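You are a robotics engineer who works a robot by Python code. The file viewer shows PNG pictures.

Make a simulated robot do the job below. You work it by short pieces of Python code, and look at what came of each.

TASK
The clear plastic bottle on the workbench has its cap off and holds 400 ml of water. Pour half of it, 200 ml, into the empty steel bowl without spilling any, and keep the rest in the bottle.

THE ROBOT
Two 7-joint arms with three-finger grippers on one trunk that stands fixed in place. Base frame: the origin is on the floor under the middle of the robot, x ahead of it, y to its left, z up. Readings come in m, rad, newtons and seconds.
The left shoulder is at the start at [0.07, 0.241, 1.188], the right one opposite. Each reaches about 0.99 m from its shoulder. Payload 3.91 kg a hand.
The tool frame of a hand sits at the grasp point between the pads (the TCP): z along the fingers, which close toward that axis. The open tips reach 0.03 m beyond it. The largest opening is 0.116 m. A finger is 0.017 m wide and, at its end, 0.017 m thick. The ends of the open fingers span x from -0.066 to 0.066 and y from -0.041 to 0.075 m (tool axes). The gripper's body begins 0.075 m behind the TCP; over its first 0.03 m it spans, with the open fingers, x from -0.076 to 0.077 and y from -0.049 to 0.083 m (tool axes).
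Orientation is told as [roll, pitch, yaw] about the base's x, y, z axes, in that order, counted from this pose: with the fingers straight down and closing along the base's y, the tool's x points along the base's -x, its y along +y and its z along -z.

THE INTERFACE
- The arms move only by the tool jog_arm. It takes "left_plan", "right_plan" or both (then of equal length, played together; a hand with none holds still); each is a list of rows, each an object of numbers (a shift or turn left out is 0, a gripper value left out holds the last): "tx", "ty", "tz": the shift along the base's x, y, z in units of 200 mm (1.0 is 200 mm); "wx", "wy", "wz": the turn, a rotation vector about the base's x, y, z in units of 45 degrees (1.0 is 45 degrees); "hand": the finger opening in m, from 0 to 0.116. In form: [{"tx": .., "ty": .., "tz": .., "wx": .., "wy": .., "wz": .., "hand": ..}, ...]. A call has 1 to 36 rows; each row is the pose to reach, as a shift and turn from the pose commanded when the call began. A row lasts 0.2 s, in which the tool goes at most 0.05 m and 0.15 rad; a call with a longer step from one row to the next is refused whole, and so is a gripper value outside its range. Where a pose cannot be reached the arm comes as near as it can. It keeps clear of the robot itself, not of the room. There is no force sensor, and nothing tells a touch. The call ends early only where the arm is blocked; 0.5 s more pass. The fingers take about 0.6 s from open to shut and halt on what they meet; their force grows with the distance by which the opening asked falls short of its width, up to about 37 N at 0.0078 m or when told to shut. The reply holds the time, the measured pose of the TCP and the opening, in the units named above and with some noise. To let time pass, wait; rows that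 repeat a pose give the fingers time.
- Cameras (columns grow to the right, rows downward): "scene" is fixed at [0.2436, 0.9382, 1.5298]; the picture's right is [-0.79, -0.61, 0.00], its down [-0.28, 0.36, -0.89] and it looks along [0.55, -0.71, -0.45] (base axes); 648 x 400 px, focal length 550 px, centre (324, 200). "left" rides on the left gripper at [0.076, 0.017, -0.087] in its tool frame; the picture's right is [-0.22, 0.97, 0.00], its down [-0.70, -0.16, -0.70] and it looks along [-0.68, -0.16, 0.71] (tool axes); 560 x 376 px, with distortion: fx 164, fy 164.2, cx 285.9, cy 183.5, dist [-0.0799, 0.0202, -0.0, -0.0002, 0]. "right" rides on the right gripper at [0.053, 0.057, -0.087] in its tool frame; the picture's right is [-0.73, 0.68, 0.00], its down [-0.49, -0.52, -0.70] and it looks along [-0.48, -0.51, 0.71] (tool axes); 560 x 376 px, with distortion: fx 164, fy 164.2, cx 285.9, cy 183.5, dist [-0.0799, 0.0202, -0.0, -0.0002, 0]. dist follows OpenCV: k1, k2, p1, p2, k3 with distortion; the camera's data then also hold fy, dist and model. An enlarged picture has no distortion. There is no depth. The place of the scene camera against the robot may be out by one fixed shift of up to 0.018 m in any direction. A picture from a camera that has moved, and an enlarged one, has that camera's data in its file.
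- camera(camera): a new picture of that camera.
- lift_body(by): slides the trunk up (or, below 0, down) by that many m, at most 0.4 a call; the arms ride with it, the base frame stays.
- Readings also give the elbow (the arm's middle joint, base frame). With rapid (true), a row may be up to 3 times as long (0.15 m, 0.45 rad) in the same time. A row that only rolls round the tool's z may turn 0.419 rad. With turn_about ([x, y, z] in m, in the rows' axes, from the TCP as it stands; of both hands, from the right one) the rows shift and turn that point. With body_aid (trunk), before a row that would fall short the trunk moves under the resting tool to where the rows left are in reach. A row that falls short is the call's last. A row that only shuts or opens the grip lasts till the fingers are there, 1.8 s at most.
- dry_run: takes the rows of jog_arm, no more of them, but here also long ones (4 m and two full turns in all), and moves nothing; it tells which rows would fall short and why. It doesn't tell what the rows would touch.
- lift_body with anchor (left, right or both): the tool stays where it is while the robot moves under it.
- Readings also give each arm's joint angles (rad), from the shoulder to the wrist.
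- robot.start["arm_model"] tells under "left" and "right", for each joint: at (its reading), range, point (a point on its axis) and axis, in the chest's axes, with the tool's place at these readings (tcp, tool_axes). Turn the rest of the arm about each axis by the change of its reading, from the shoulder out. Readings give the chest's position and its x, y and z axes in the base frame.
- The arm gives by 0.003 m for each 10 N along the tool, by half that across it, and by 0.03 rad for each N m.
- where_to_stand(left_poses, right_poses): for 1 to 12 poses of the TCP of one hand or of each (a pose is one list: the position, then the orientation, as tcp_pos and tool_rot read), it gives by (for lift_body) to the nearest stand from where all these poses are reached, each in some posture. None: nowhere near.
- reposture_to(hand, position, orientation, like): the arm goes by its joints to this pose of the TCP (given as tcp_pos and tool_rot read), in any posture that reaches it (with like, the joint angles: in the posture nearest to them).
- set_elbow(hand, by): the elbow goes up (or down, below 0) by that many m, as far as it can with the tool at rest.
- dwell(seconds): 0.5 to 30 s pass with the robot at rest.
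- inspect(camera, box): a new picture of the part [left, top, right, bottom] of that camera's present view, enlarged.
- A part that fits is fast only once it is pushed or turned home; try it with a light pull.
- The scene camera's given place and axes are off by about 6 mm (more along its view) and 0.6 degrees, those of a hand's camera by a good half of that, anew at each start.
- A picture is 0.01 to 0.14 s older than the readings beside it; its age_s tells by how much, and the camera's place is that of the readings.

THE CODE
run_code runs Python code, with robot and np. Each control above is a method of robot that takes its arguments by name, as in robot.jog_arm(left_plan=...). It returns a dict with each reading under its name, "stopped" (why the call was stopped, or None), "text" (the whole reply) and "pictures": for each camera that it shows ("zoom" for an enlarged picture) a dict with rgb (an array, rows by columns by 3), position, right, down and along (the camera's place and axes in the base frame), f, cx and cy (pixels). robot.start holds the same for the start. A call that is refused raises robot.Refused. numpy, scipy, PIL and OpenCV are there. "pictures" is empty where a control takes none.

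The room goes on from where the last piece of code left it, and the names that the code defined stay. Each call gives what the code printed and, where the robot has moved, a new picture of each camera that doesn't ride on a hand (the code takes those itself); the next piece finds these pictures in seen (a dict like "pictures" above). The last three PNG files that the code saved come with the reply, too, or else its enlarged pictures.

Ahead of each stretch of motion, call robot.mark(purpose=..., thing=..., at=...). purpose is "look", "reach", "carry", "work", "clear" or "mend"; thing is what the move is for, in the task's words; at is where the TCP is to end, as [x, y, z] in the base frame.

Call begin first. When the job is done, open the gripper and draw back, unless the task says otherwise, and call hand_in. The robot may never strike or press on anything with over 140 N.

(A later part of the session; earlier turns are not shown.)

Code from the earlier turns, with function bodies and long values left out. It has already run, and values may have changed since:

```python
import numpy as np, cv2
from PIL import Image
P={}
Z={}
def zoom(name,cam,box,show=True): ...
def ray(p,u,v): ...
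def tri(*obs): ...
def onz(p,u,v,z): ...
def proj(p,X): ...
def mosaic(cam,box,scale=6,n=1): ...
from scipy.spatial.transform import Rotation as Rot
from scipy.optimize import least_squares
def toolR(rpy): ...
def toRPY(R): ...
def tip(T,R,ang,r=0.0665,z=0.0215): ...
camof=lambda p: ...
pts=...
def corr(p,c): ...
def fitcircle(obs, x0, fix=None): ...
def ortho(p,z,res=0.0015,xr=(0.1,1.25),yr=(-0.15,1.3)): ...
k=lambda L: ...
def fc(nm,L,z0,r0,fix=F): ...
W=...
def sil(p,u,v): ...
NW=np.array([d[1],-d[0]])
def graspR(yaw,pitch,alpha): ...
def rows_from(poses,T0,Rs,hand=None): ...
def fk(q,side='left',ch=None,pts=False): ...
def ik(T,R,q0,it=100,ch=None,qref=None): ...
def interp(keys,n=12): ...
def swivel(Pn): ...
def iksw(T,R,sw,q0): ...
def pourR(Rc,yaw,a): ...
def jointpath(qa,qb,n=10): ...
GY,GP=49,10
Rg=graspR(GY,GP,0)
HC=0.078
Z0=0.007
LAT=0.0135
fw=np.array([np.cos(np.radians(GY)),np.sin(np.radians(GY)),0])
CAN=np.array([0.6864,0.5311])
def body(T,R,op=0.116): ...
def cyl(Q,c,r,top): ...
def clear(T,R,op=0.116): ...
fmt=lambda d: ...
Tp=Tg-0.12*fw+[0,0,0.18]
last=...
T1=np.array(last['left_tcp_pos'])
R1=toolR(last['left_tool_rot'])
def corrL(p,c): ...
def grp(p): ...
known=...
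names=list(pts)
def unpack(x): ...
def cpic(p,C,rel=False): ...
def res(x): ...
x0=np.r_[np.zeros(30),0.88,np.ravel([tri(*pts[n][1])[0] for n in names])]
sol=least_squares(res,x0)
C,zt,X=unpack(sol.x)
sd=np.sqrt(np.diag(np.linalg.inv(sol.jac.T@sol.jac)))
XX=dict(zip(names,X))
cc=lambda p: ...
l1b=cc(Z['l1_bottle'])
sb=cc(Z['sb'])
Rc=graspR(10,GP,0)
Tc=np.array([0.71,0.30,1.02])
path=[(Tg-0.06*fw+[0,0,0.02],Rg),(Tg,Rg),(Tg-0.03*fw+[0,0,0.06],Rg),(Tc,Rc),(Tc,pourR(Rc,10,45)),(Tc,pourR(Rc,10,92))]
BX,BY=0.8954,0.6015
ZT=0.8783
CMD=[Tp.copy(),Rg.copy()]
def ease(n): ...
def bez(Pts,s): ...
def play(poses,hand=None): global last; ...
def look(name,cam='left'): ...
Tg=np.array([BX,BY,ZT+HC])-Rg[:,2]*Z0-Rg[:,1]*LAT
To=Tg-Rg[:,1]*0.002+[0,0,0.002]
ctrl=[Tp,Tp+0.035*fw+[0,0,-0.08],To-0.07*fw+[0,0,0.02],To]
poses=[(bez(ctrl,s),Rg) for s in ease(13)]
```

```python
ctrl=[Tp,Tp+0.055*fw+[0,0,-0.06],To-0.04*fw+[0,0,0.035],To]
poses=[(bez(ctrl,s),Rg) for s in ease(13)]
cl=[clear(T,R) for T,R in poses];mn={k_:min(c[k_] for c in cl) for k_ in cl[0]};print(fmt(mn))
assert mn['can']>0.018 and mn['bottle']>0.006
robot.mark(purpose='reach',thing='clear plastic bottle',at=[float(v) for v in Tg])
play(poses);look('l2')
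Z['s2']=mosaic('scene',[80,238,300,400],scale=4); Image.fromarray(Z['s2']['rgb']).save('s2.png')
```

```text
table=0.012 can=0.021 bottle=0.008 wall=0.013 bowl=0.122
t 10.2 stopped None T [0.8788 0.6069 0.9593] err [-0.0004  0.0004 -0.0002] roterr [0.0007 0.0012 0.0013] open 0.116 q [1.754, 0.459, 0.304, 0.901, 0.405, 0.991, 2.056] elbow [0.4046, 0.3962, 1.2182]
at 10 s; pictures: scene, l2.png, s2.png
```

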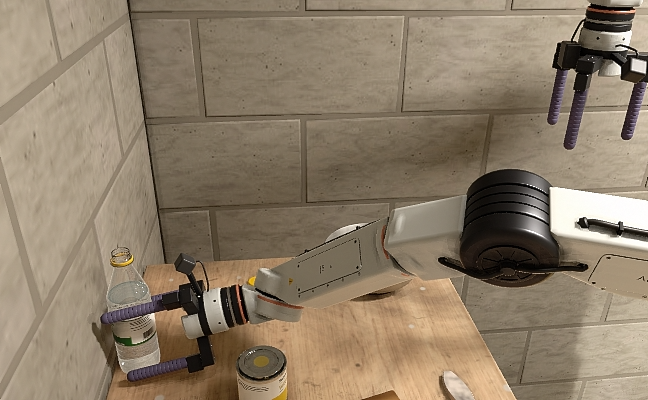

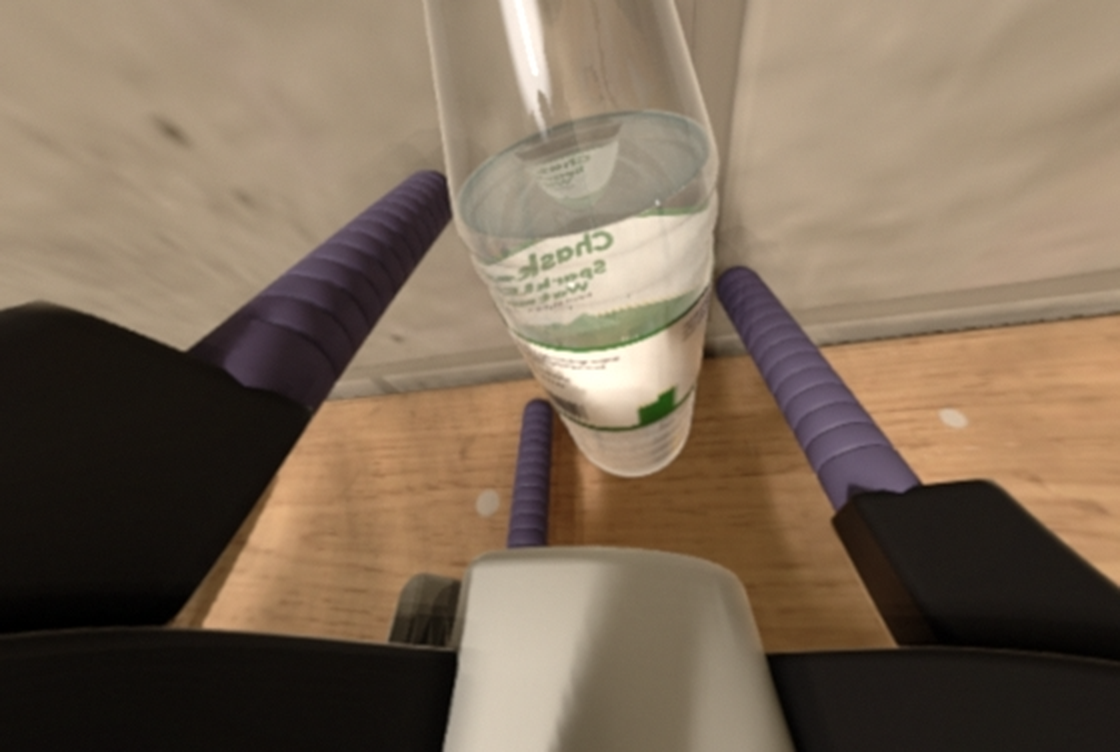

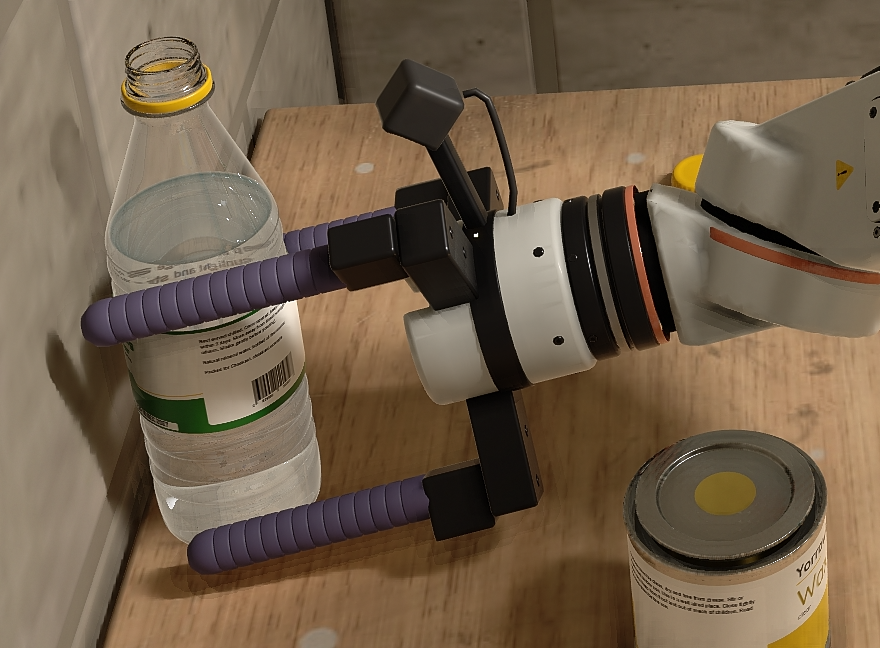

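```python
def hmosaic(xr,yr,f=500,cam='left',tile=(112,75)):
    """undistorted pinhole view over normalised coords xr,yr made of enlargements"""
    base=robot.camera(camera=cam)['pictures'][cam]
    Wd,H=int((xr[1]-xr[0])*f),int((yr[1]-yr[0])*f)
    out={k_:base[k_] for k_ in('position','right','down','along')};out.update(f=f,cx=-xr[0]*f,cy=-yr[0]*f)
    uu,vv=np.meshgrid(np.arange(Wd),np.arange(H));xn=(uu+.5-out['cx'])/f;yn=(vv+.5-out['cy'])/f
    r2=xn**2+yn**2;s=1-0.0799*r2+0.0202*r2*r2;ud=285.9+164*xn*s;vd=183.5+164.2*yn*s
    l,r_,t,b=max(ud.min(),0),min(ud.max(),560),max(vd.min(),0),min(vd.max(),376);tw,th=tile
    acc=np.zeros((H,Wd,3));wt=np.zeros((H,Wd))
    for x in np.linspace(min(l,560-tw),max(r_-tw,0),max(int(np.ceil((r_-l-tw)/(tw*0.9)))+1,1)):
      for y in np.linspace(min(t,376-th),max(b-th,0),max(int(np.ceil((b-t-th)/(th*0.9)))+1,1)):
        p=robot.inspect(camera=cam,box=[float(x),float(y),float(x+tw),float(y+th)])['pictures']['zoom']
        mx=(xn*p['f']+p['cx']-.5).astype('f4');my=(yn*p['f']+p['cy']-.5).astype('f4')
        w=np.clip(np.minimum(np.minimum(mx,p['rgb'].shape[1]-1-mx),np.minimum(my,p['rgb'].shape[0]-1-my)),0,30)
        acc+=cv2.remap(p['rgb'],mx,my,cv2.INTER_CUBIC)*w[...,None];wt+=w
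    out['rgb']=(acc/np.maximum(wt,1e-6)[...,None]).clip(0,255).astype('u1');return out
Z['l2']=hmosaic((-0.65,0.75),(-1.15,0.45),f=700)
l2=corrL(Z['l2'],C['l']);im=Z['l2']['rgb'].copy()
def circ(h,r,c=None):
    t=np.linspace(0,2*np.pi,90);return np.c_[BX+r*np.cos(t),BY+r*np.sin(t),np.full_like(t,ZT+h)]
for h,r in[(0.1404,0.0294),(0.112,0.032),(0.063,0.032),(0.002,0.031)]:
    for u,v in proj(l2,circ(h,r)): cv2.circle(im,(int(u),int(v)),1,(255,0,0),-1)
Image.fromarray(im).save('l2o.png')
```

```text
at 10 s; pictures: l2o.png
```

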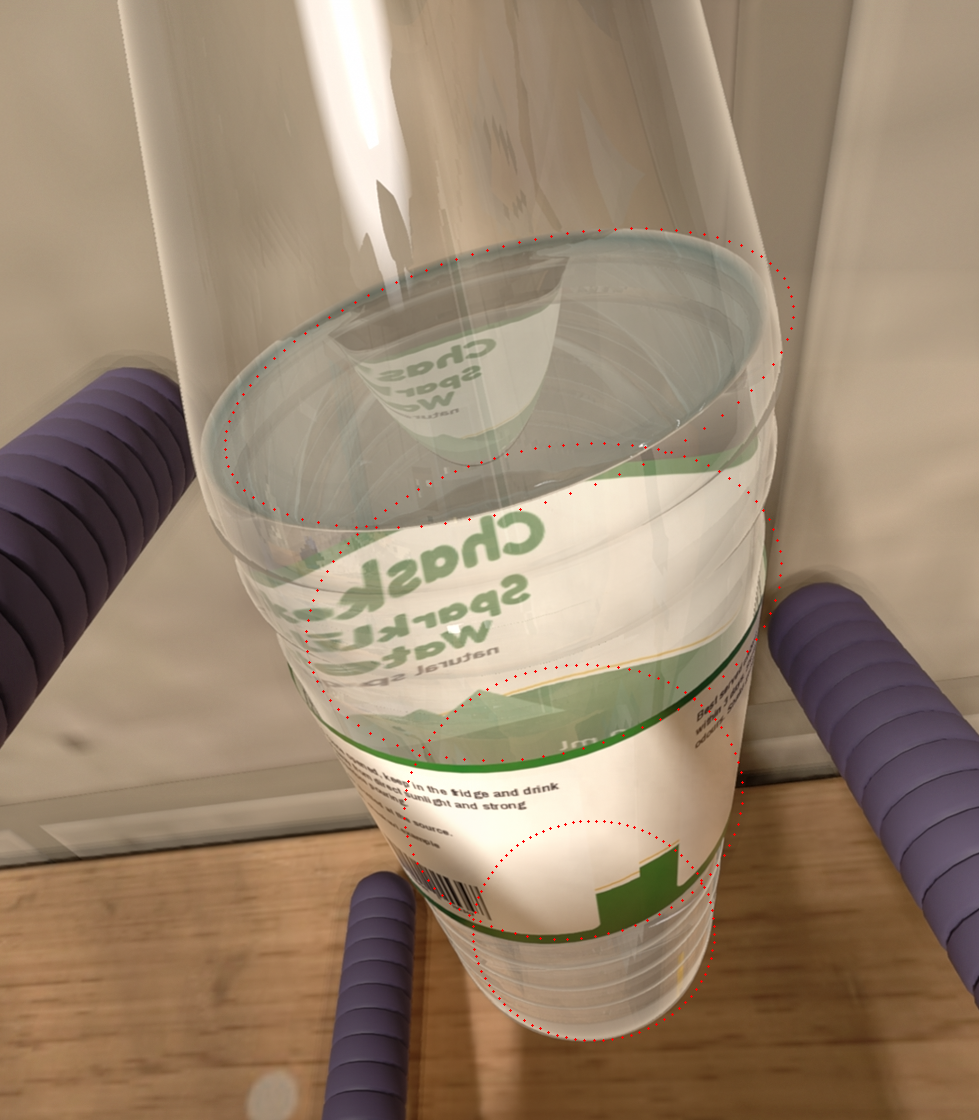

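```python
Tn=np.array(last['left_tcp_pos']);Rn=toolR(last['left_tool_rot'])
for nm,L,x0_ in [('water',[(208,445),(240,380),(330,310),(450,259),(620,229),(720,250),(768,310),(740,378),(640,448),(500,503),(330,531),(240,510)],[BX,BY,1.0187,0.0294]),
             ('labeltop',[(290,672),(340,738),(400,762),(480,762),(600,738),(700,680),(755,615)],[BX,BY,0.9905,0.032]),
             ('labelbot',[(430,905),(480,934),(550,944),(620,932),(690,893),(720,855)],[BX,BY,0.9415,0.032])]:
    x,e=fitcircle([(l2,L)],x0_,{2:x0_[2]});print(nm,x,e,'tool frame',Rn.T@(x[:3]-Tn))
Tg=To+[0,0,-0.002]
robot.mark(purpose='reach',thing='clear plastic bottle',at=[float(v) for v in Tg])
play([(To+(Tg-To)*s,Rg) for s in (0.5,1,1,1,1,1)],hand=[0.106,0.098,0.094,0.087,0.087,0.087]);look('l3')
Z['s3']=mosaic('scene',[80,238,300,400],scale=4); Image.fromarray(Z['s3']['rgb']).save('s3.png')
```

```text
water [0.8943 0.6037 1.0187 0.0296] 2.77 tool frame [ 0.0599  0.0137 -0.0027]
labeltop [0.8939 0.6039 0.9905 0.033 ] 2.64 tool frame [0.0321 0.0133 0.0021]
labelbot [0.8946 0.6039 0.9415 0.034 ] 0.6 tool frame [-0.0161  0.0139  0.0111]
t 11.8 stopped None T [0.8794 0.6066 0.9584] err [0.0002 0.0001 0.0009] roterr [-0.0032  0.0013 -0.0015] open 0.0879 q [1.754, 0.461, 0.305, 0.901, 0.407, 0.988, 2.058] elbow [0.4073, 0.398, 1.2169]
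at 12 s; pictures: scene, l3.png, s3.png
```

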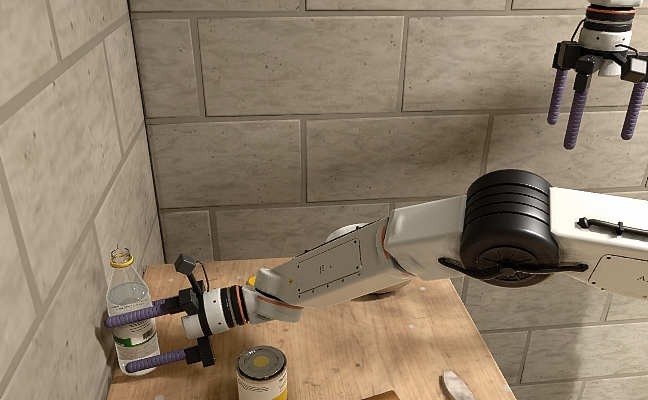

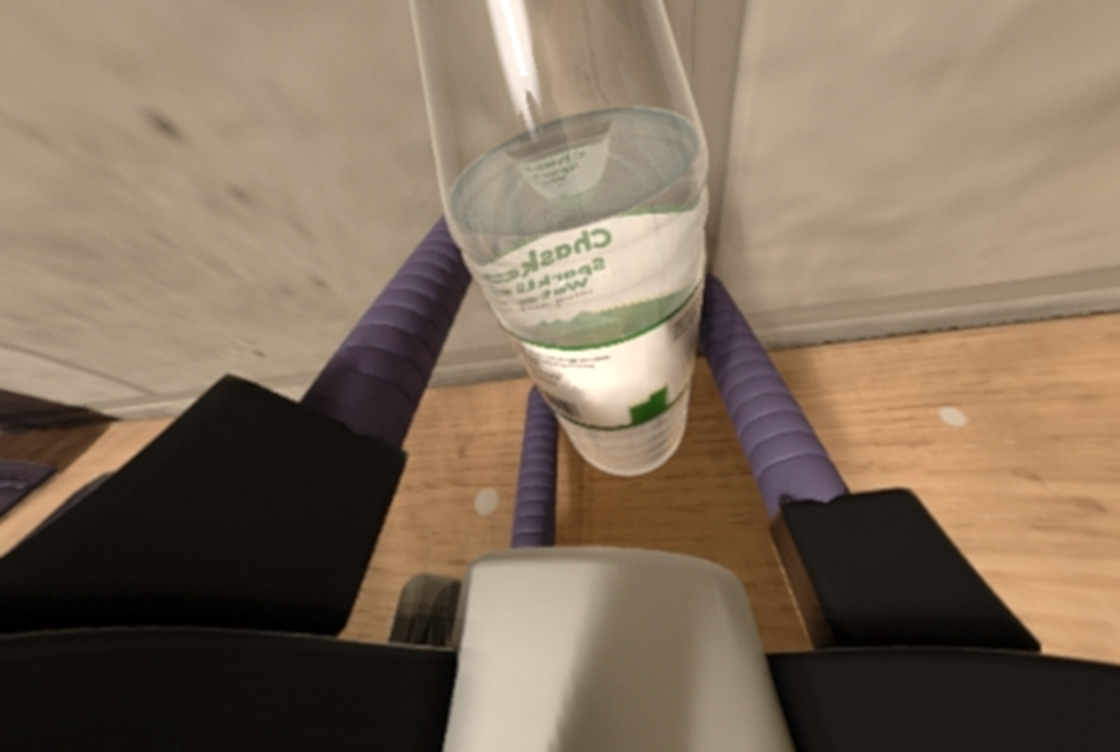

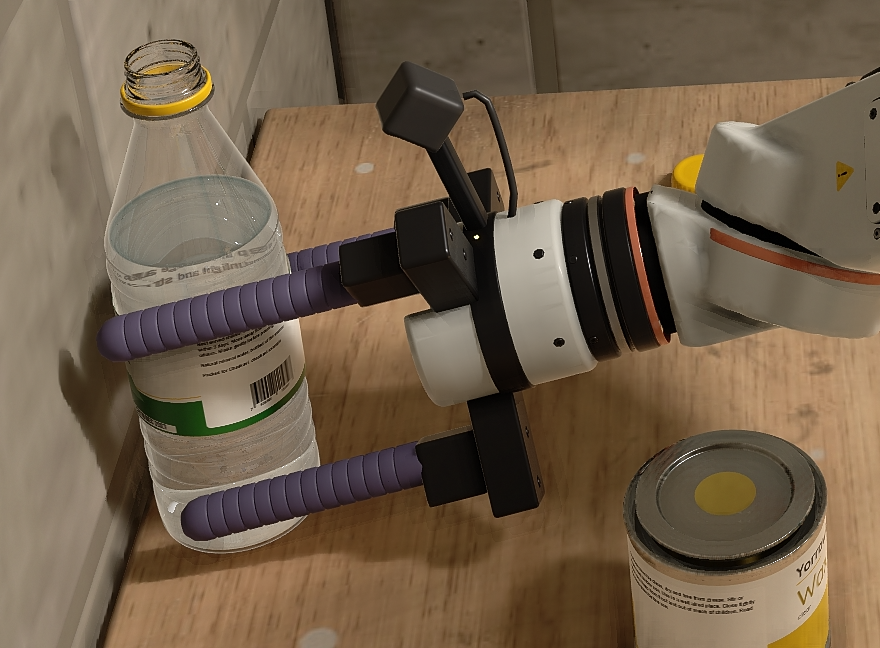

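```python
play([(Tg,Rg)]*2,hand=0.0838)
Z['l3']=hmosaic((-0.75,0.7),(-1.15,0.45),f=700);Image.fromarray(Z['l3']['rgb']).save('l3m.png')
Z['sb3']=mosaic('scene',[80,238,188,382]); Image.fromarray(Z['sb3']['rgb']).save('sb3.png')
RD3=last
```

```text
t 13.3 stopped None T [0.879  0.6069 0.9585] err [-0.0002  0.0004  0.001 ] roterr [-0.0044  0.0029 -0.0016] open 0.087 q [1.754, 0.461, 0.305, 0.901, 0.408, 0.986, 2.054] elbow [0.4073, 0.398, 1.2169]
at 13 s; pictures: scene, l3m.png, sb3.png
```

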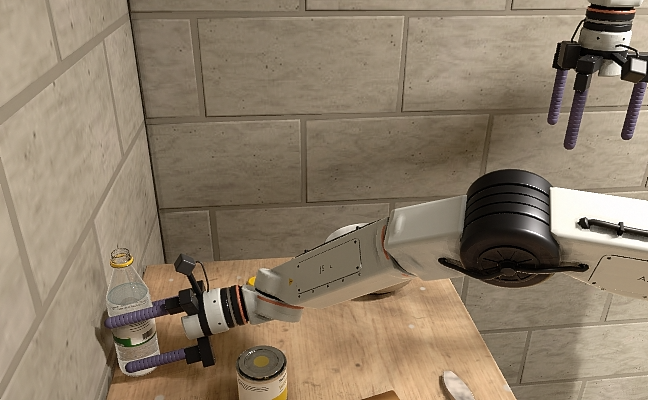

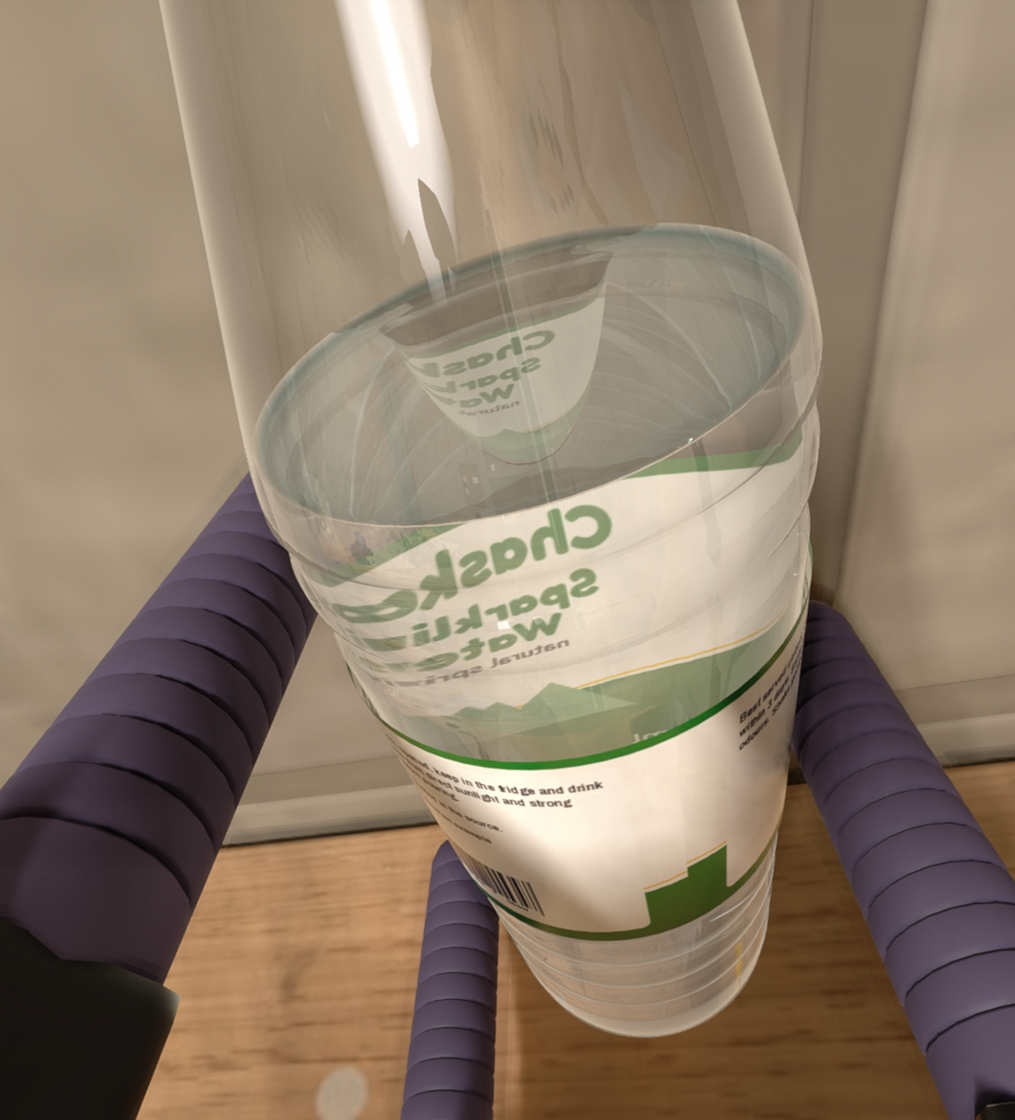

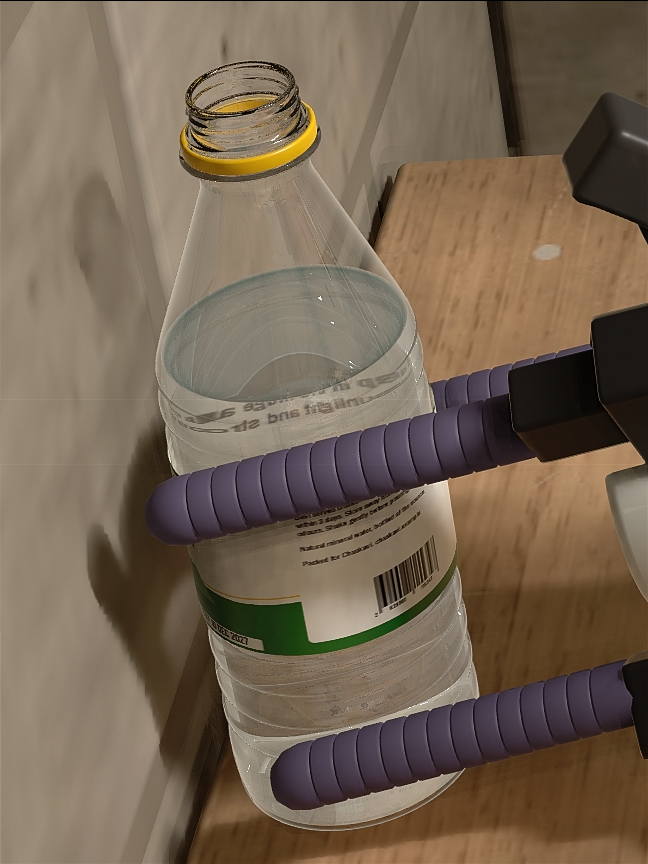

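```python
from scipy.interpolate import PchipInterpolator
sb=cc(Z['sb']);l1b=cc(Z['l1_bottle'])
HK=np.array([0.0,0.12,0.132,0.142,0.155,0.17,0.186])
def rays(p,L): return [ray(p,u,v) for u,v in L]
sil_s=k([(303,268),(280,350),(257,440),(240,510),(237,550),(470,235),(520,305),(570,378),(610,435),(630,485),(637,540)])
lab_s=k([(262,695),(290,820),(655,615),(672,730),(689,840)])
sil_l=[(119,0),(150,215),(185,410),(200,480),(215,535),(700,0),(740,150),(770,270),(781,340)]
lab_l=[(290,672),(345,775),(400,862),(765,570),(748,700),(728,820)]
wat_l=[(208,445),(240,380),(330,310),(450,259),(620,229),(720,250),(768,310),(740,378),(640,448),(500,503),(330,531),(240,510)]
def silres(RY,c,prof):
    out=[]
    for o,d in RY:
        t0=((c-o[:2])@d[:2])/(d[:2]@d[:2]);t=t0+np.linspace(-0.04,0.04,161);Q=o+t[:,None]*d
        out.append((np.linalg.norm(Q[:,:2]-c,axis=1)-prof(np.clip(Q[:,2]-ZT,0,0.186))).min())
    return np.array(out)
def circres(RY,c,h,r): return np.array([np.linalg.norm((o+d*(ZT+h-o[2])/d[2])[:2]-c)-r for o,d in RY])
RS,RL_,RLS,RLL,WS,WL=rays(sb,sil_s),rays(l2,sil_l),rays(sb,lab_s),rays(l2,lab_l),rays(sb,k(W)),rays(l2,wat_l)
def f(x):
    cs,cl,rk,hw,rw_,dz=x[0:2],x[2:4],x[4:10],x[10],x[11],x[12]
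    prof=PchipInterpolator(HK,np.r_[rk[0],rk]);sh=lambda RY:[(o+[0,0,dz],d) for o,d in RY]
    return np.r_[silres(RS+RLS,cs,prof),silres(sh(RL_+RLL),cl,prof),circres(WS,cs,hw,rw_)*0.5,circres(sh(WL),cl,hw,rw_),(prof(hw)-rw_-0.0006)*0.3,dz*0.1]*1000
s=least_squares(f,np.r_[BX,BY,BX,BY,0.032,0.0315,0.029,0.025,0.019,0.013,0.14,0.0294,0],x_scale=1e-3,diff_step=1e-5)
print(s.x,np.sqrt(np.mean(s.fun**2)));print(s.fun.round(2))
prof_fit=s.x.copy()
```

```text
[0.8942 0.6023 0.8931 0.6025 0.032  0.0319 0.03   0.0253 0.0199 0.013  0.1418 0.029  0.0007] 0.28801080515711014
[-0.22  0.18  0.24  0.16  0.01  0.21  0.21  0.03  0.15 -0.12 -0.7  -0.08 -0.37  0.23 -0.05 -0.19 -0.28  0.13 -0.09  0.01  0.18 -0.36 -0.1  -0.19 -0.1  -0.01  0.68  0.2
  0.02  0.29 -0.04  0.21 -0.51 -0.19  0.18  0.19  0.1   0.26 -0.01  0.15 -0.07  0.29  0.39 -0.39 -0.41 -0.25 -0.21  0.63  0.03  0.22  0.39 -0.45 -0.76  0.25  0.4   0.13
  0.07]
at 13 s; pictures: none, as the robot has not moved
```

```python
HB=0.2128
def make_model(wall=0.0012,hw=0.141,rn=0.0113):
    pr=PchipInterpolator(HK,np.r_[prof_fit[4],prof_fit[4:10]])
    h=np.linspace(0,HB,2129);r=np.where(h<0.186,pr(np.minimum(h,0.186))-wall,rn);r=np.maximum(r,rn)
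    dv=np.pi*r*r*1e-4*1e6;i=int(hw/1e-4);c=np.cumsum(dv[:i][::-1]);j=i-np.searchsorted(c,400)
    r[:max(j,0)]=0
    return h,r,j*1e-4
def vol(model,th,h0,y0):
    """volume under the level plane through the point (height h0 on the axis, y0 upward across the axis); th tilt in deg"""
    h,r,_=model;th=np.radians(th)
    y=y0-(h-h0)*np.cos(th)/max(np.sin(th),1e-6);u=np.clip(y/np.maximum(r,1e-9),-1,1)
    return float(np.sum(r*r*(np.pi/2+np.arcsin(u)+u*np.sqrt(1-u*u)))*1e-4*1e6)
M=make_model();print('floor',M[2],'capacity',vol(M,0.001,0.3,0))
for th in (55,60,62,65,70,75,78,80,82,84,85,86,87,88,89,90): print(th,[round(vol(M,th,HB,-0.0113+hd)) for hd in (0,0.002,0.004,0.008)])
print('bowl rim',fitcircle([(cc(Z['s_bowl']),[(119,170),(305,72),(524,190),(335,288),(180,97),(450,105),(170,245),(470,258)]),
  (cc(Z['l_bowl']),[(116,195),(230,126),(466,250),(350,316),(380,160),(190,278)]),
  (cc(Z['r_bowl']),[(280,64),(370,125),(58,250),(140,325)])],[0.72,0.16,0.945,0.09]))
print('bowl floor',fitcircle([(cc(Z['s_bowl']),[(204,257),(240,226),(305,214),(370,226),(422,266)]),(cc(Z['l_bowl']),[(238,140),(280,182),(350,201),(410,185)])],[0.736,0.16,0.885,0.05]))
```

```text
floor 0.006500000000000001 capacity 476.46372352110495
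55 [470, 471, 472, 474]
60 [466, 469, 471, 473]
62 [463, 467, 470, 473]
65 [457, 462, 466, 472]
70 [438, 446, 453, 464]
75 [404, 416, 427, 446]
78 [368, 384, 398, 425]
80 [333, 351, 369, 403]
82 [293, 312, 332, 371]
84 [250, 270, 291, 332]
85 [228, 249, 270, 311]
86 [206, 227, 248, 290]
87 [184, 205, 226, 269]
88 [163, 183, 204, 247]
89 [142, 162, 182, 225]
90 [121, 141, 161, 203]
bowl rim (array([0.7364, 0.1613, 0.9487, 0.0995]), np.float64(1.06))
bowl floor (array([0.7352, 0.163 , 0.8871, 0.0572]), np.float64(0.1))
at 13 s; pictures: none, as the robot has not moved
```

```python
BOWL=np.array([0.736,0.162]);RIM=0.949
T3=np.array(RD3['left_tcp_pos']);R3=toolR(RD3['left_tool_rot'])
U=Rg.T@[0,0,1.]                      # bottle axis in tool
B0=R3.T@(np.array([0.8931,0.6040,ZT])-T3);B0[1]=0.0122;print('base in tool',B0,'axis',U)
LIP=B0+HB*U+np.array([0,0.0125,0])
PSI=25
dirp=np.array([np.sin(np.radians(PSI)),-np.cos(np.radians(PSI)),0])
def pour_pose(th):
    R=pourR(graspR(PSI,GP,0),PSI,th)
    lip=np.r_[BOWL,0]-dirp*0.035;lip[2]=np.interp(th,[0,40,55,65,75,88,95],[1.15,1.09,1.05,1.022,1.0,0.984,0.98])
    return lip-R@LIP,R
pr_out=PchipInterpolator(np.r_[HK,0.213],np.r_[prof_fit[4],prof_fit[4:10],0.013])
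def bottle_pts(T,R):
    a=np.linspace(0,2*np.pi,24,endpoint=False);e1=np.array([0,1.,0]);e2=np.cross(U,e1)
    return np.vstack([T+(B0+h*U+pr_out(h)*(np.outer(np.cos(a),e1)+np.outer(np.sin(a),e2)))@R.T for h in np.linspace(0,HB,44)])
def rimdist(Q): 
    rho=np.linalg.norm(Q[:,:2]-BOWL,axis=1);return np.hypot(rho-0.0995,np.maximum(Q[:,2]-RIM,0))
def clear2(T,R):
    Q,r=body(T,R,0.087);Bp=bottle_pts(T,R)
    return dict(g_table=(Q[:,2]-r-ZT).min(),g_can=(cyl(Q,CAN,0.0365,0.955)-r).min(),g_bowl=(rimdist(Q)-r).min(),g_wall=(0.044-(Q[:,:2]-[BX,BY])@NW-r).min(),
      b_table=Bp[:,2].min()-ZT,b_can=cyl(Bp,CAN,0.0365,0.955).min(),b_bowl=rimdist(Bp).min(),b_wall=(0.044-(Bp[:,:2]-[BX,BY])@NW).min())
for th in (55,65,75,82,88,91): T,R=pour_pose(th);print(th,T,fmt(clear2(T,R)))
TH0=65
Te,Re=pour_pose(TH0)
def carry(n,Ta=Tg,th0=TH0):
    Te,_=pour_pose(th0);out=[]
    ctrl=[Ta,Ta-0.015*fw+[0,0,0.09],np.array([0.80,0.42,1.07]),Te+[0.015,0.01,0.05],Te]
    for s in ease(n):
        yaw=GY+(PSI-GY)*np.clip((s-0.1)/0.8,0,1);u=np.clip((s-0.35)/0.65,0,1);th=th0*(u*u*(2-u))
        out.append((bez(ctrl,s),pourR(graspR(yaw,GP,0),yaw,th),th))
    return out
cp=carry(28);prev=(Tg,Rg)
for T,R,th in cp:
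    print(round(th),T,'lip-bowl %.3f'%np.linalg.norm((T+R@LIP)[:2]-BOWL),'step %.3f %.3f'%(np.linalg.norm(T-prev[0]),Rot.from_matrix(R@prev[1].T).magnitude()),fmt(clear2(T,R)));prev=(T,R)
print(robot.dry_run(left_plan=rows_from([c[:2] for c in cp]+[pour_pose(t) for t in (75,83,92)],CMD[0],CMD[1]))['text'])
im=P['scene']['rgb'].copy();im=cv2.resize(im,None,fx=2,fy=2);sc=cc(P['scene']);T,R=pour_pose(87)
for u,v in proj(sc,bottle_pts(T,R))*2: cv2.circle(im,(int(u),int(v)),1,(0,0,255),-1)
Q,r=body(T,R,0.087)
for (u,v),rr,q_ in zip(proj(sc,Q)*2,r,Q): cv2.circle(im,(int(u),int(v)),int(1100*rr/np.linalg.norm(q_-sc['position'])),(255,0,0),1)
t=np.linspace(0,6.28,80)
for u,v in proj(sc,np.c_[BOWL[0]+0.074*np.cos(t),BOWL[1]+0.074*np.sin(t),0.9+0*t])*2: cv2.circle(im,(int(u),int(v)),1,(0,255,0),-1)
Image.fromarray(im[350:750,550:1100]).resize((1100,800)).save('pred.png')
```

```text
base in tool [-0.0776  0.0122  0.0213] axis [ 0.9848  0.     -0.1736]
55 [0.6625 0.3019 0.9942] g_table=0.050 g_can=0.137 g_bowl=0.020 g_wall=0.381 b_table=0.034 b_can=0.117 b_bowl=0.026 b_wall=0.363
65 [0.6592 0.309  0.9883] g_table=0.036 g_can=0.131 g_bowl=0.035 g_wall=0.378 b_table=0.036 b_can=0.106 b_bowl=0.019 b_wall=0.357
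75 [0.6576 0.3125 0.9895] g_table=0.030 g_can=0.133 g_bowl=0.028 g_wall=0.377 b_table=0.048 b_can=0.100 b_bowl=0.014 b_wall=0.354
82 [0.6574 0.3127 0.9974] g_table=0.035 g_can=0.139 g_bowl=0.024 g_wall=0.378 b_table=0.064 b_can=0.099 b_bowl=0.015 b_wall=0.352
88 [0.658  0.3115 1.0041] g_table=0.039 g_can=0.147 g_bowl=0.020 g_wall=0.379 b_table=0.079 b_can=0.101 b_bowl=0.016 b_wall=0.352
91 [0.6585 0.3103 1.0093] g_table=0.044 g_can=0.153 g_bowl=0.019 g_wall=0.380 b_table=0.086 b_can=0.103 b_bowl=0.018 b_wall=0.352
0 [0.879  0.6063 0.9589] lip-bowl 0.465 step 0.001 0.000 g_table=0.019 g_can=0.023 g_bowl=0.127 g_wall=0.016 b_table=0.000 b_can=0.151 b_bowl=0.338 b_wall=0.012
0 [0.8785 0.6056 0.9627] lip-bowl 0.464 step 0.004 0.000 g_table=0.022 g_can=0.025 g_bowl=0.128 g_wall=0.017 b_table=0.004 b_can=0.150 b_bowl=0.337 b_wall=0.013
0 [0.8776 0.604  0.9686] lip-bowl 0.462 step 0.006 0.000 g_table=0.028 g_can=0.029 g_bowl=0.128 g_wall=0.019 b_table=0.010 b_can=0.149 b_bowl=0.335 b_wall=0.014
0 [0.8759 0.6011 0.9762] lip-bowl 0.459 step 0.008 0.000 g_table=0.036 g_can=0.035 g_bowl=0.128 g_wall=0.022 b_table=0.018 b_can=0.146 b_bowl=0.332 b_wall=0.018
0 [0.8733 0.5962 0.985 ] lip-bowl 0.453 step 0.010 0.000 g_table=0.045 g_can=0.036 g_bowl=0.127 g_wall=0.027 b_table=0.027 b_can=0.142 b_bowl=0.326 b_wall=0.023
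0 [0.8696 0.5889 0.9945] lip-bowl 0.445 step 0.013 0.009 g_table=0.054 g_can=0.031 g_bowl=0.126 g_wall=0.035 b_table=0.036 b_can=0.136 b_bowl=0.318 b_wall=0.031
0 [0.8645 0.5789 1.0041] lip-bowl 0.433 step 0.015 0.020 g_table=0.064 g_can=0.026 g_bowl=0.125 g_wall=0.045 b_table=0.046 b_can=0.129 b_bowl=0.307 b_wall=0.042
0 [0.8577 0.5659 1.0134] lip-bowl 0.418 step 0.017 0.022 g_table=0.073 g_can=0.023 g_bowl=0.123 g_wall=0.058 b_table=0.055 b_can=0.120 b_bowl=0.292 b_wall=0.056
0 [0.8492 0.5501 1.022 ] lip-bowl 0.400 step 0.020 0.024 g_table=0.082 g_can=0.024 g_bowl=0.120 g_wall=0.075 b_table=0.064 b_can=0.109 b_bowl=0.274 b_wall=0.074
0 [0.8388 0.5317 1.0295] lip-bowl 0.378 step 0.022 0.025 g_table=0.089 g_can=0.029 g_bowl=0.117 g_wall=0.095 b_table=0.071 b_can=0.098 b_bowl=0.253 b_wall=0.094
0 [0.8268 0.5112 1.0357] lip-bowl 0.354 step 0.025 0.026 g_table=0.095 g_can=0.034 g_bowl=0.114 g_wall=0.117 b_table=0.077 b_can=0.088 b_bowl=0.229 b_wall=0.118
1 [0.8131 0.4891 1.0403] lip-bowl 0.328 step 0.026 0.029 g_table=0.100 g_can=0.044 g_bowl=0.111 g_wall=0.142 b_table=0.081 b_can=0.079 b_bowl=0.204 b_wall=0.144
3 [0.798  0.4662 1.0431] lip-bowl 0.298 step 0.028 0.046 g_table=0.105 g_can=0.057 g_bowl=0.109 g_wall=0.169 b_table=0.083 b_can=0.072 b_bowl=0.180 b_wall=0.171
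6 [0.782  0.4432 1.0443] lip-bowl 0.266 step 0.028 0.067 g_table=0.108 g_can=0.070 g_bowl=0.107 g_wall=0.196 b_table=0.082 b_can=0.068 b_bowl=0.157 b_wall=0.198
11 [0.7655 0.4209 1.0438] lip-bowl 0.232 step 0.028 0.085 g_table=0.111 g_can=0.072 g_bowl=0.091 g_wall=0.224 b_table=0.079 b_can=0.066 b_bowl=0.137 b_wall=0.224
16 [0.7489 0.3999 1.0418] lip-bowl 0.199 step 0.027 0.100 g_table=0.113 g_can=0.076 g_bowl=0.077 g_wall=0.251 b_table=0.074 b_can=0.069 b_bowl=0.119 b_wall=0.249
22 [0.7329 0.3807 1.0384] lip-bowl 0.166 step 0.025 0.109 g_table=0.115 g_can=0.082 g_bowl=0.062 g_wall=0.277 b_table=0.069 b_can=0.073 b_bowl=0.103 b_wall=0.272
29 [0.7178 0.3638 1.0339] lip-bowl 0.136 step 0.023 0.114 g_table=0.116 g_can=0.091 g_bowl=0.049 g_wall=0.301 b_table=0.064 b_can=0.079 b_bowl=0.090 b_wall=0.292
35 [0.7042 0.3493 1.0285] lip-bowl 0.109 step 0.021 0.113 g_table=0.105 g_can=0.099 g_bowl=0.037 g_wall=0.322 b_table=0.059 b_can=0.085 b_bowl=0.078 b_wall=0.309
41 [0.6923 0.3375 1.0226] lip-bowl 0.087 step 0.018 0.108 g_table=0.093 g_can=0.108 g_bowl=0.027 g_wall=0.338 b_table=0.055 b_can=0.091 b_bowl=0.067 b_wall=0.323
47 [0.6823 0.3281 1.0164] lip-bowl 0.068 step 0.015 0.099 g_table=0.080 g_can=0.115 g_bowl=0.021 g_wall=0.350 b_table=0.051 b_can=0.096 b_bowl=0.058 b_wall=0.334
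51 [0.6745 0.3211 1.0102] lip-bowl 0.055 step 0.012 0.088 g_table=0.069 g_can=0.121 g_bowl=0.022 g_wall=0.359 b_table=0.047 b_can=0.100 b_bowl=0.049 b_wall=0.342
56 [0.6686 0.3162 1.0043] lip-bowl 0.046 step 0.010 0.074 g_table=0.060 g_can=0.125 g_bowl=0.025 g_wall=0.366 b_table=0.044 b_can=0.103 b_bowl=0.041 b_wall=0.348
59 [0.6644 0.3128 0.9991] lip-bowl 0.041 step 0.007 0.059 g_table=0.051 g_can=0.128 g_bowl=0.029 g_wall=0.372 b_table=0.042 b_can=0.104 b_bowl=0.034 b_wall=0.352
62 [0.6618 0.3108 0.9946] lip-bowl 0.038 step 0.006 0.046 g_table=0.045 g_can=0.130 g_bowl=0.032 g_wall=0.375 b_table=0.039 b_can=0.105 b_bowl=0.028 b_wall=0.355
64 [0.6602 0.3097 0.9912] lip-bowl 0.036 step 0.004 0.032 g_table=0.040 g_can=0.131 g_bowl=0.034 g_wall=0.377 b_table=0.038 b_can=0.106 b_bowl=0.023 b_wall=0.356
65 [0.6594 0.3091 0.9891] lip-bowl 0.035 step 0.002 0.019 g_table=0.037 g_can=0.131 g_bowl=0.035 g_wall=0.378 b_table=0.036 b_can=0.106 b_bowl=0.020 b_wall=0.357
65 [0.6592 0.309  0.9883] lip-bowl 0.035 step 0.001 0.007 g_table=0.036 g_can=0.131 g_bowl=0.035 g_wall=0.378 b_table=0.036 b_can=0.106 b_bowl=0.019 b_wall=0.357
every row is in reach
at 13 s; pictures: scene, pred.png
```

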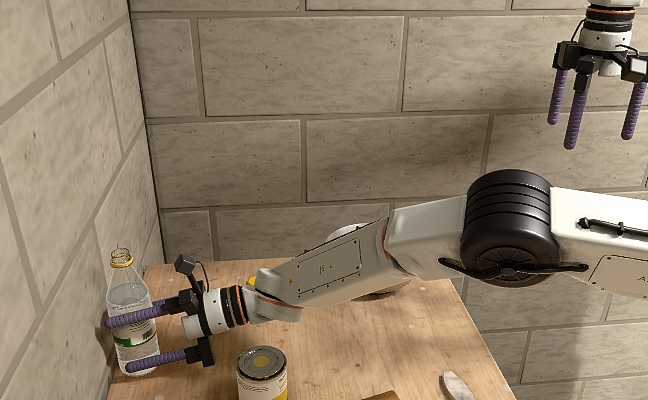

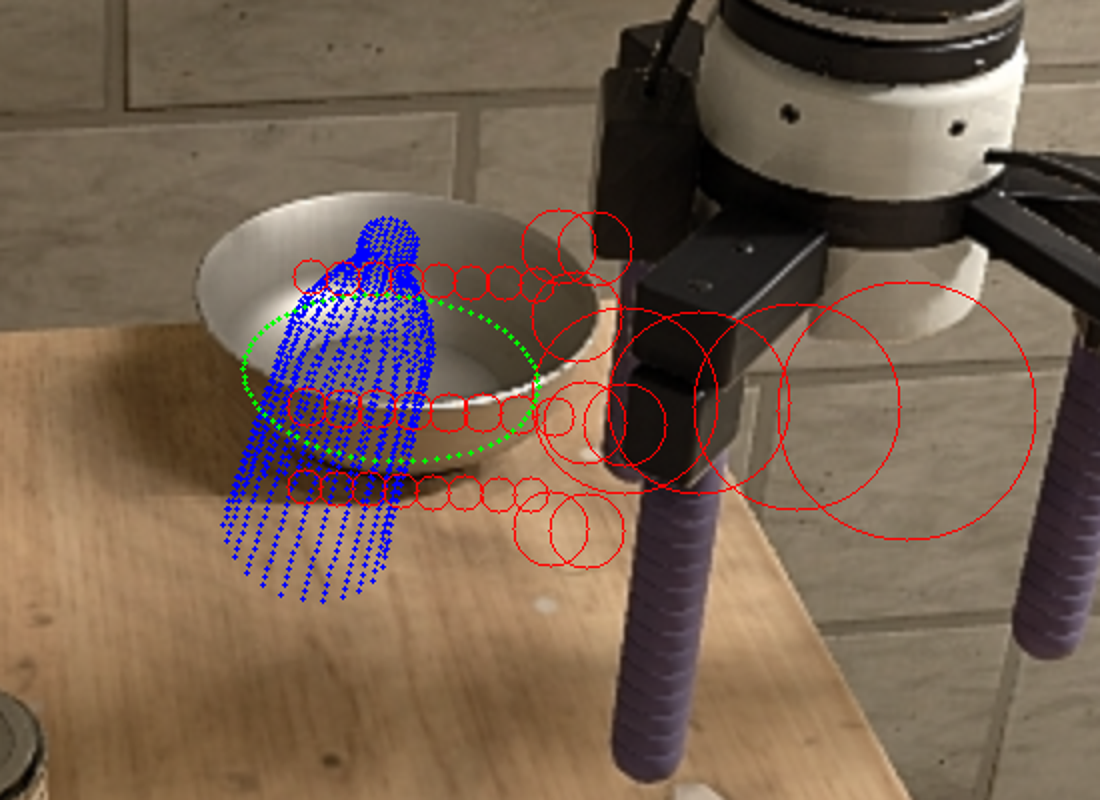

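```python
cp=carry(26)
robot.mark(purpose='carry',thing='clear plastic bottle to the steel bowl',at=[float(v) for v in cp[-1][0]])
play([c[:2] for c in cp]);RD4=last
look('l4')
Z['s4']=mosaic('scene',[290,190,506,360],scale=5); Image.fromarray(Z['s4']['rgb']).save('s4.png')
zoom('r4','right',[330,20,520,180])
```

```text
t 19.6 stopped None T [0.6587 0.3094 0.988 ] err [-0.0005  0.0004 -0.0003] roterr [-0.0033 -0.0001  0.0029] open 0.087 q [2.234, -0.133, 0.08, 2.077, 0.269, 1.649, 1.421] elbow [0.3785, 0.1894, 1.3906]
r4 (375, 560, 3) {'position': array([0.3798, 0.1076, 1.3387]), 'right': array([ 0.7323,  0.681 , -0.0043]), 'down': array([ 0.4896, -0.522 ,  0.6985]), 'along': array([ 0.4734, -0.5136, -0.7156]), 'f': 354.4, 'cx': -41.8, 'cy': 382.9, 'age_s': 0.03}
at 20 s; pictures: scene, l4.png, s4.png, r4.png
```

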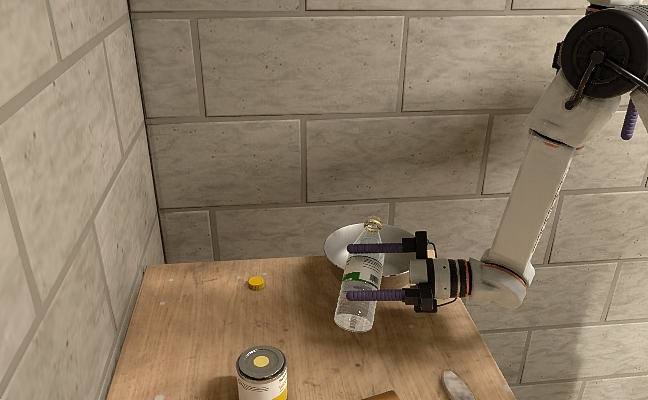

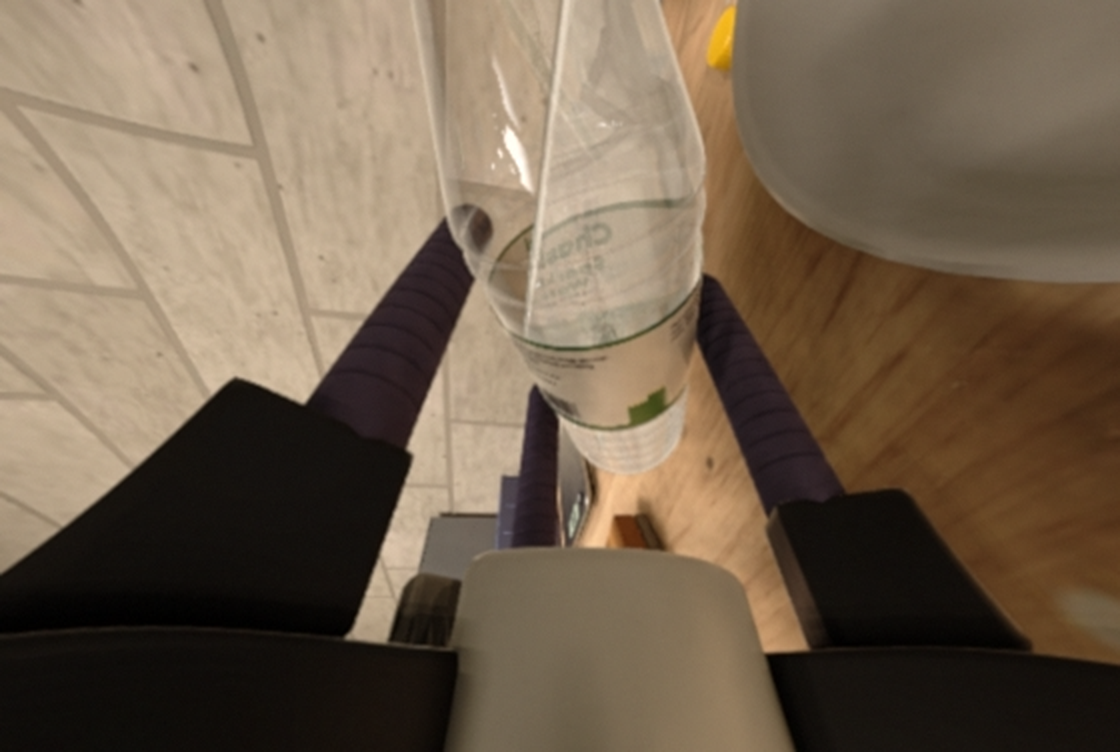

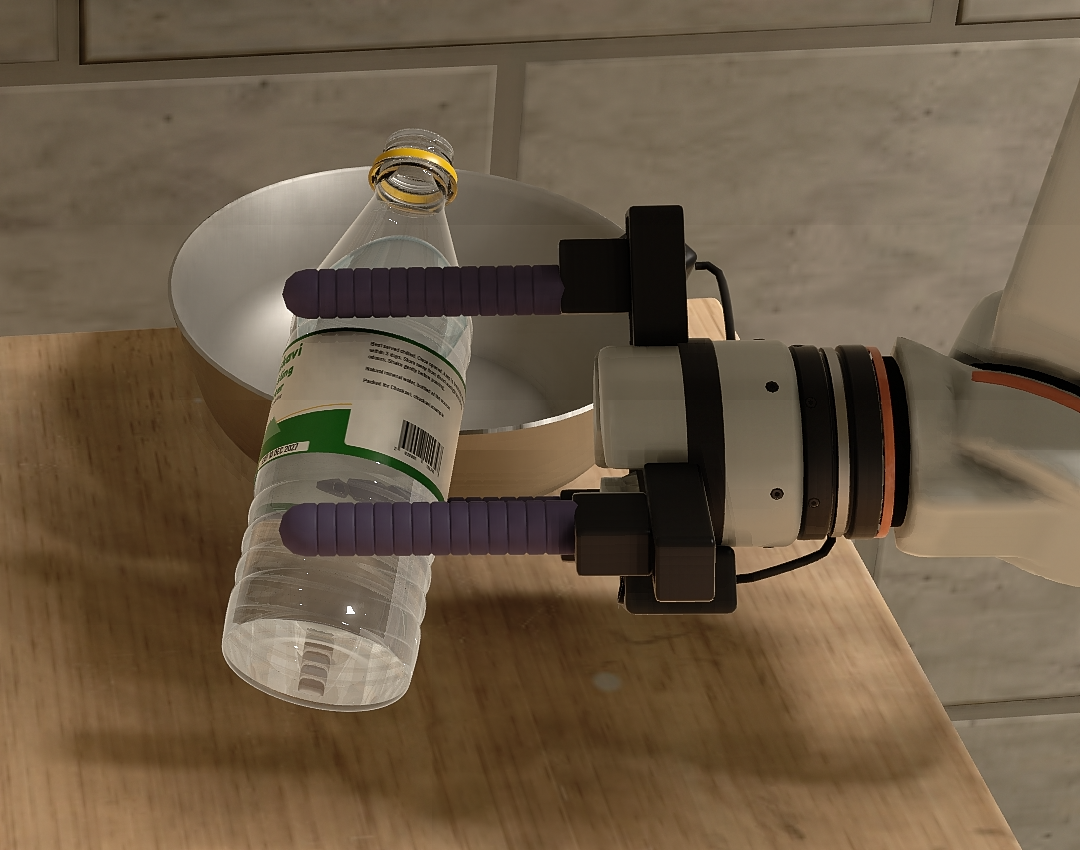

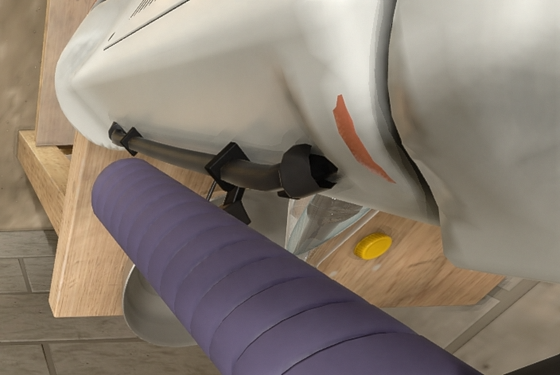

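```python
print(robot.dry_run(left_plan=rows_from([pour_pose(t) for t in (70,75,79,83,86,89,92,85,75,65)]+[c[:2] for c in cp[::-1]][1:],CMD[0],CMD[1]))['text'])
Z['l4']=hmosaic((-0.75,0.7),(-1.15,0.45),f=700);Image.fromarray(Z['l4']['rgb']).save('l4m.png')
Z['sb4']=mosaic('scene',[320,205,428,340],scale=6); Image.fromarray(Z['sb4']['rgb']).save('sb4.png')
```

```text
every row is in reach
at 20 s; pictures: scene, l4m.png, sb4.png
```

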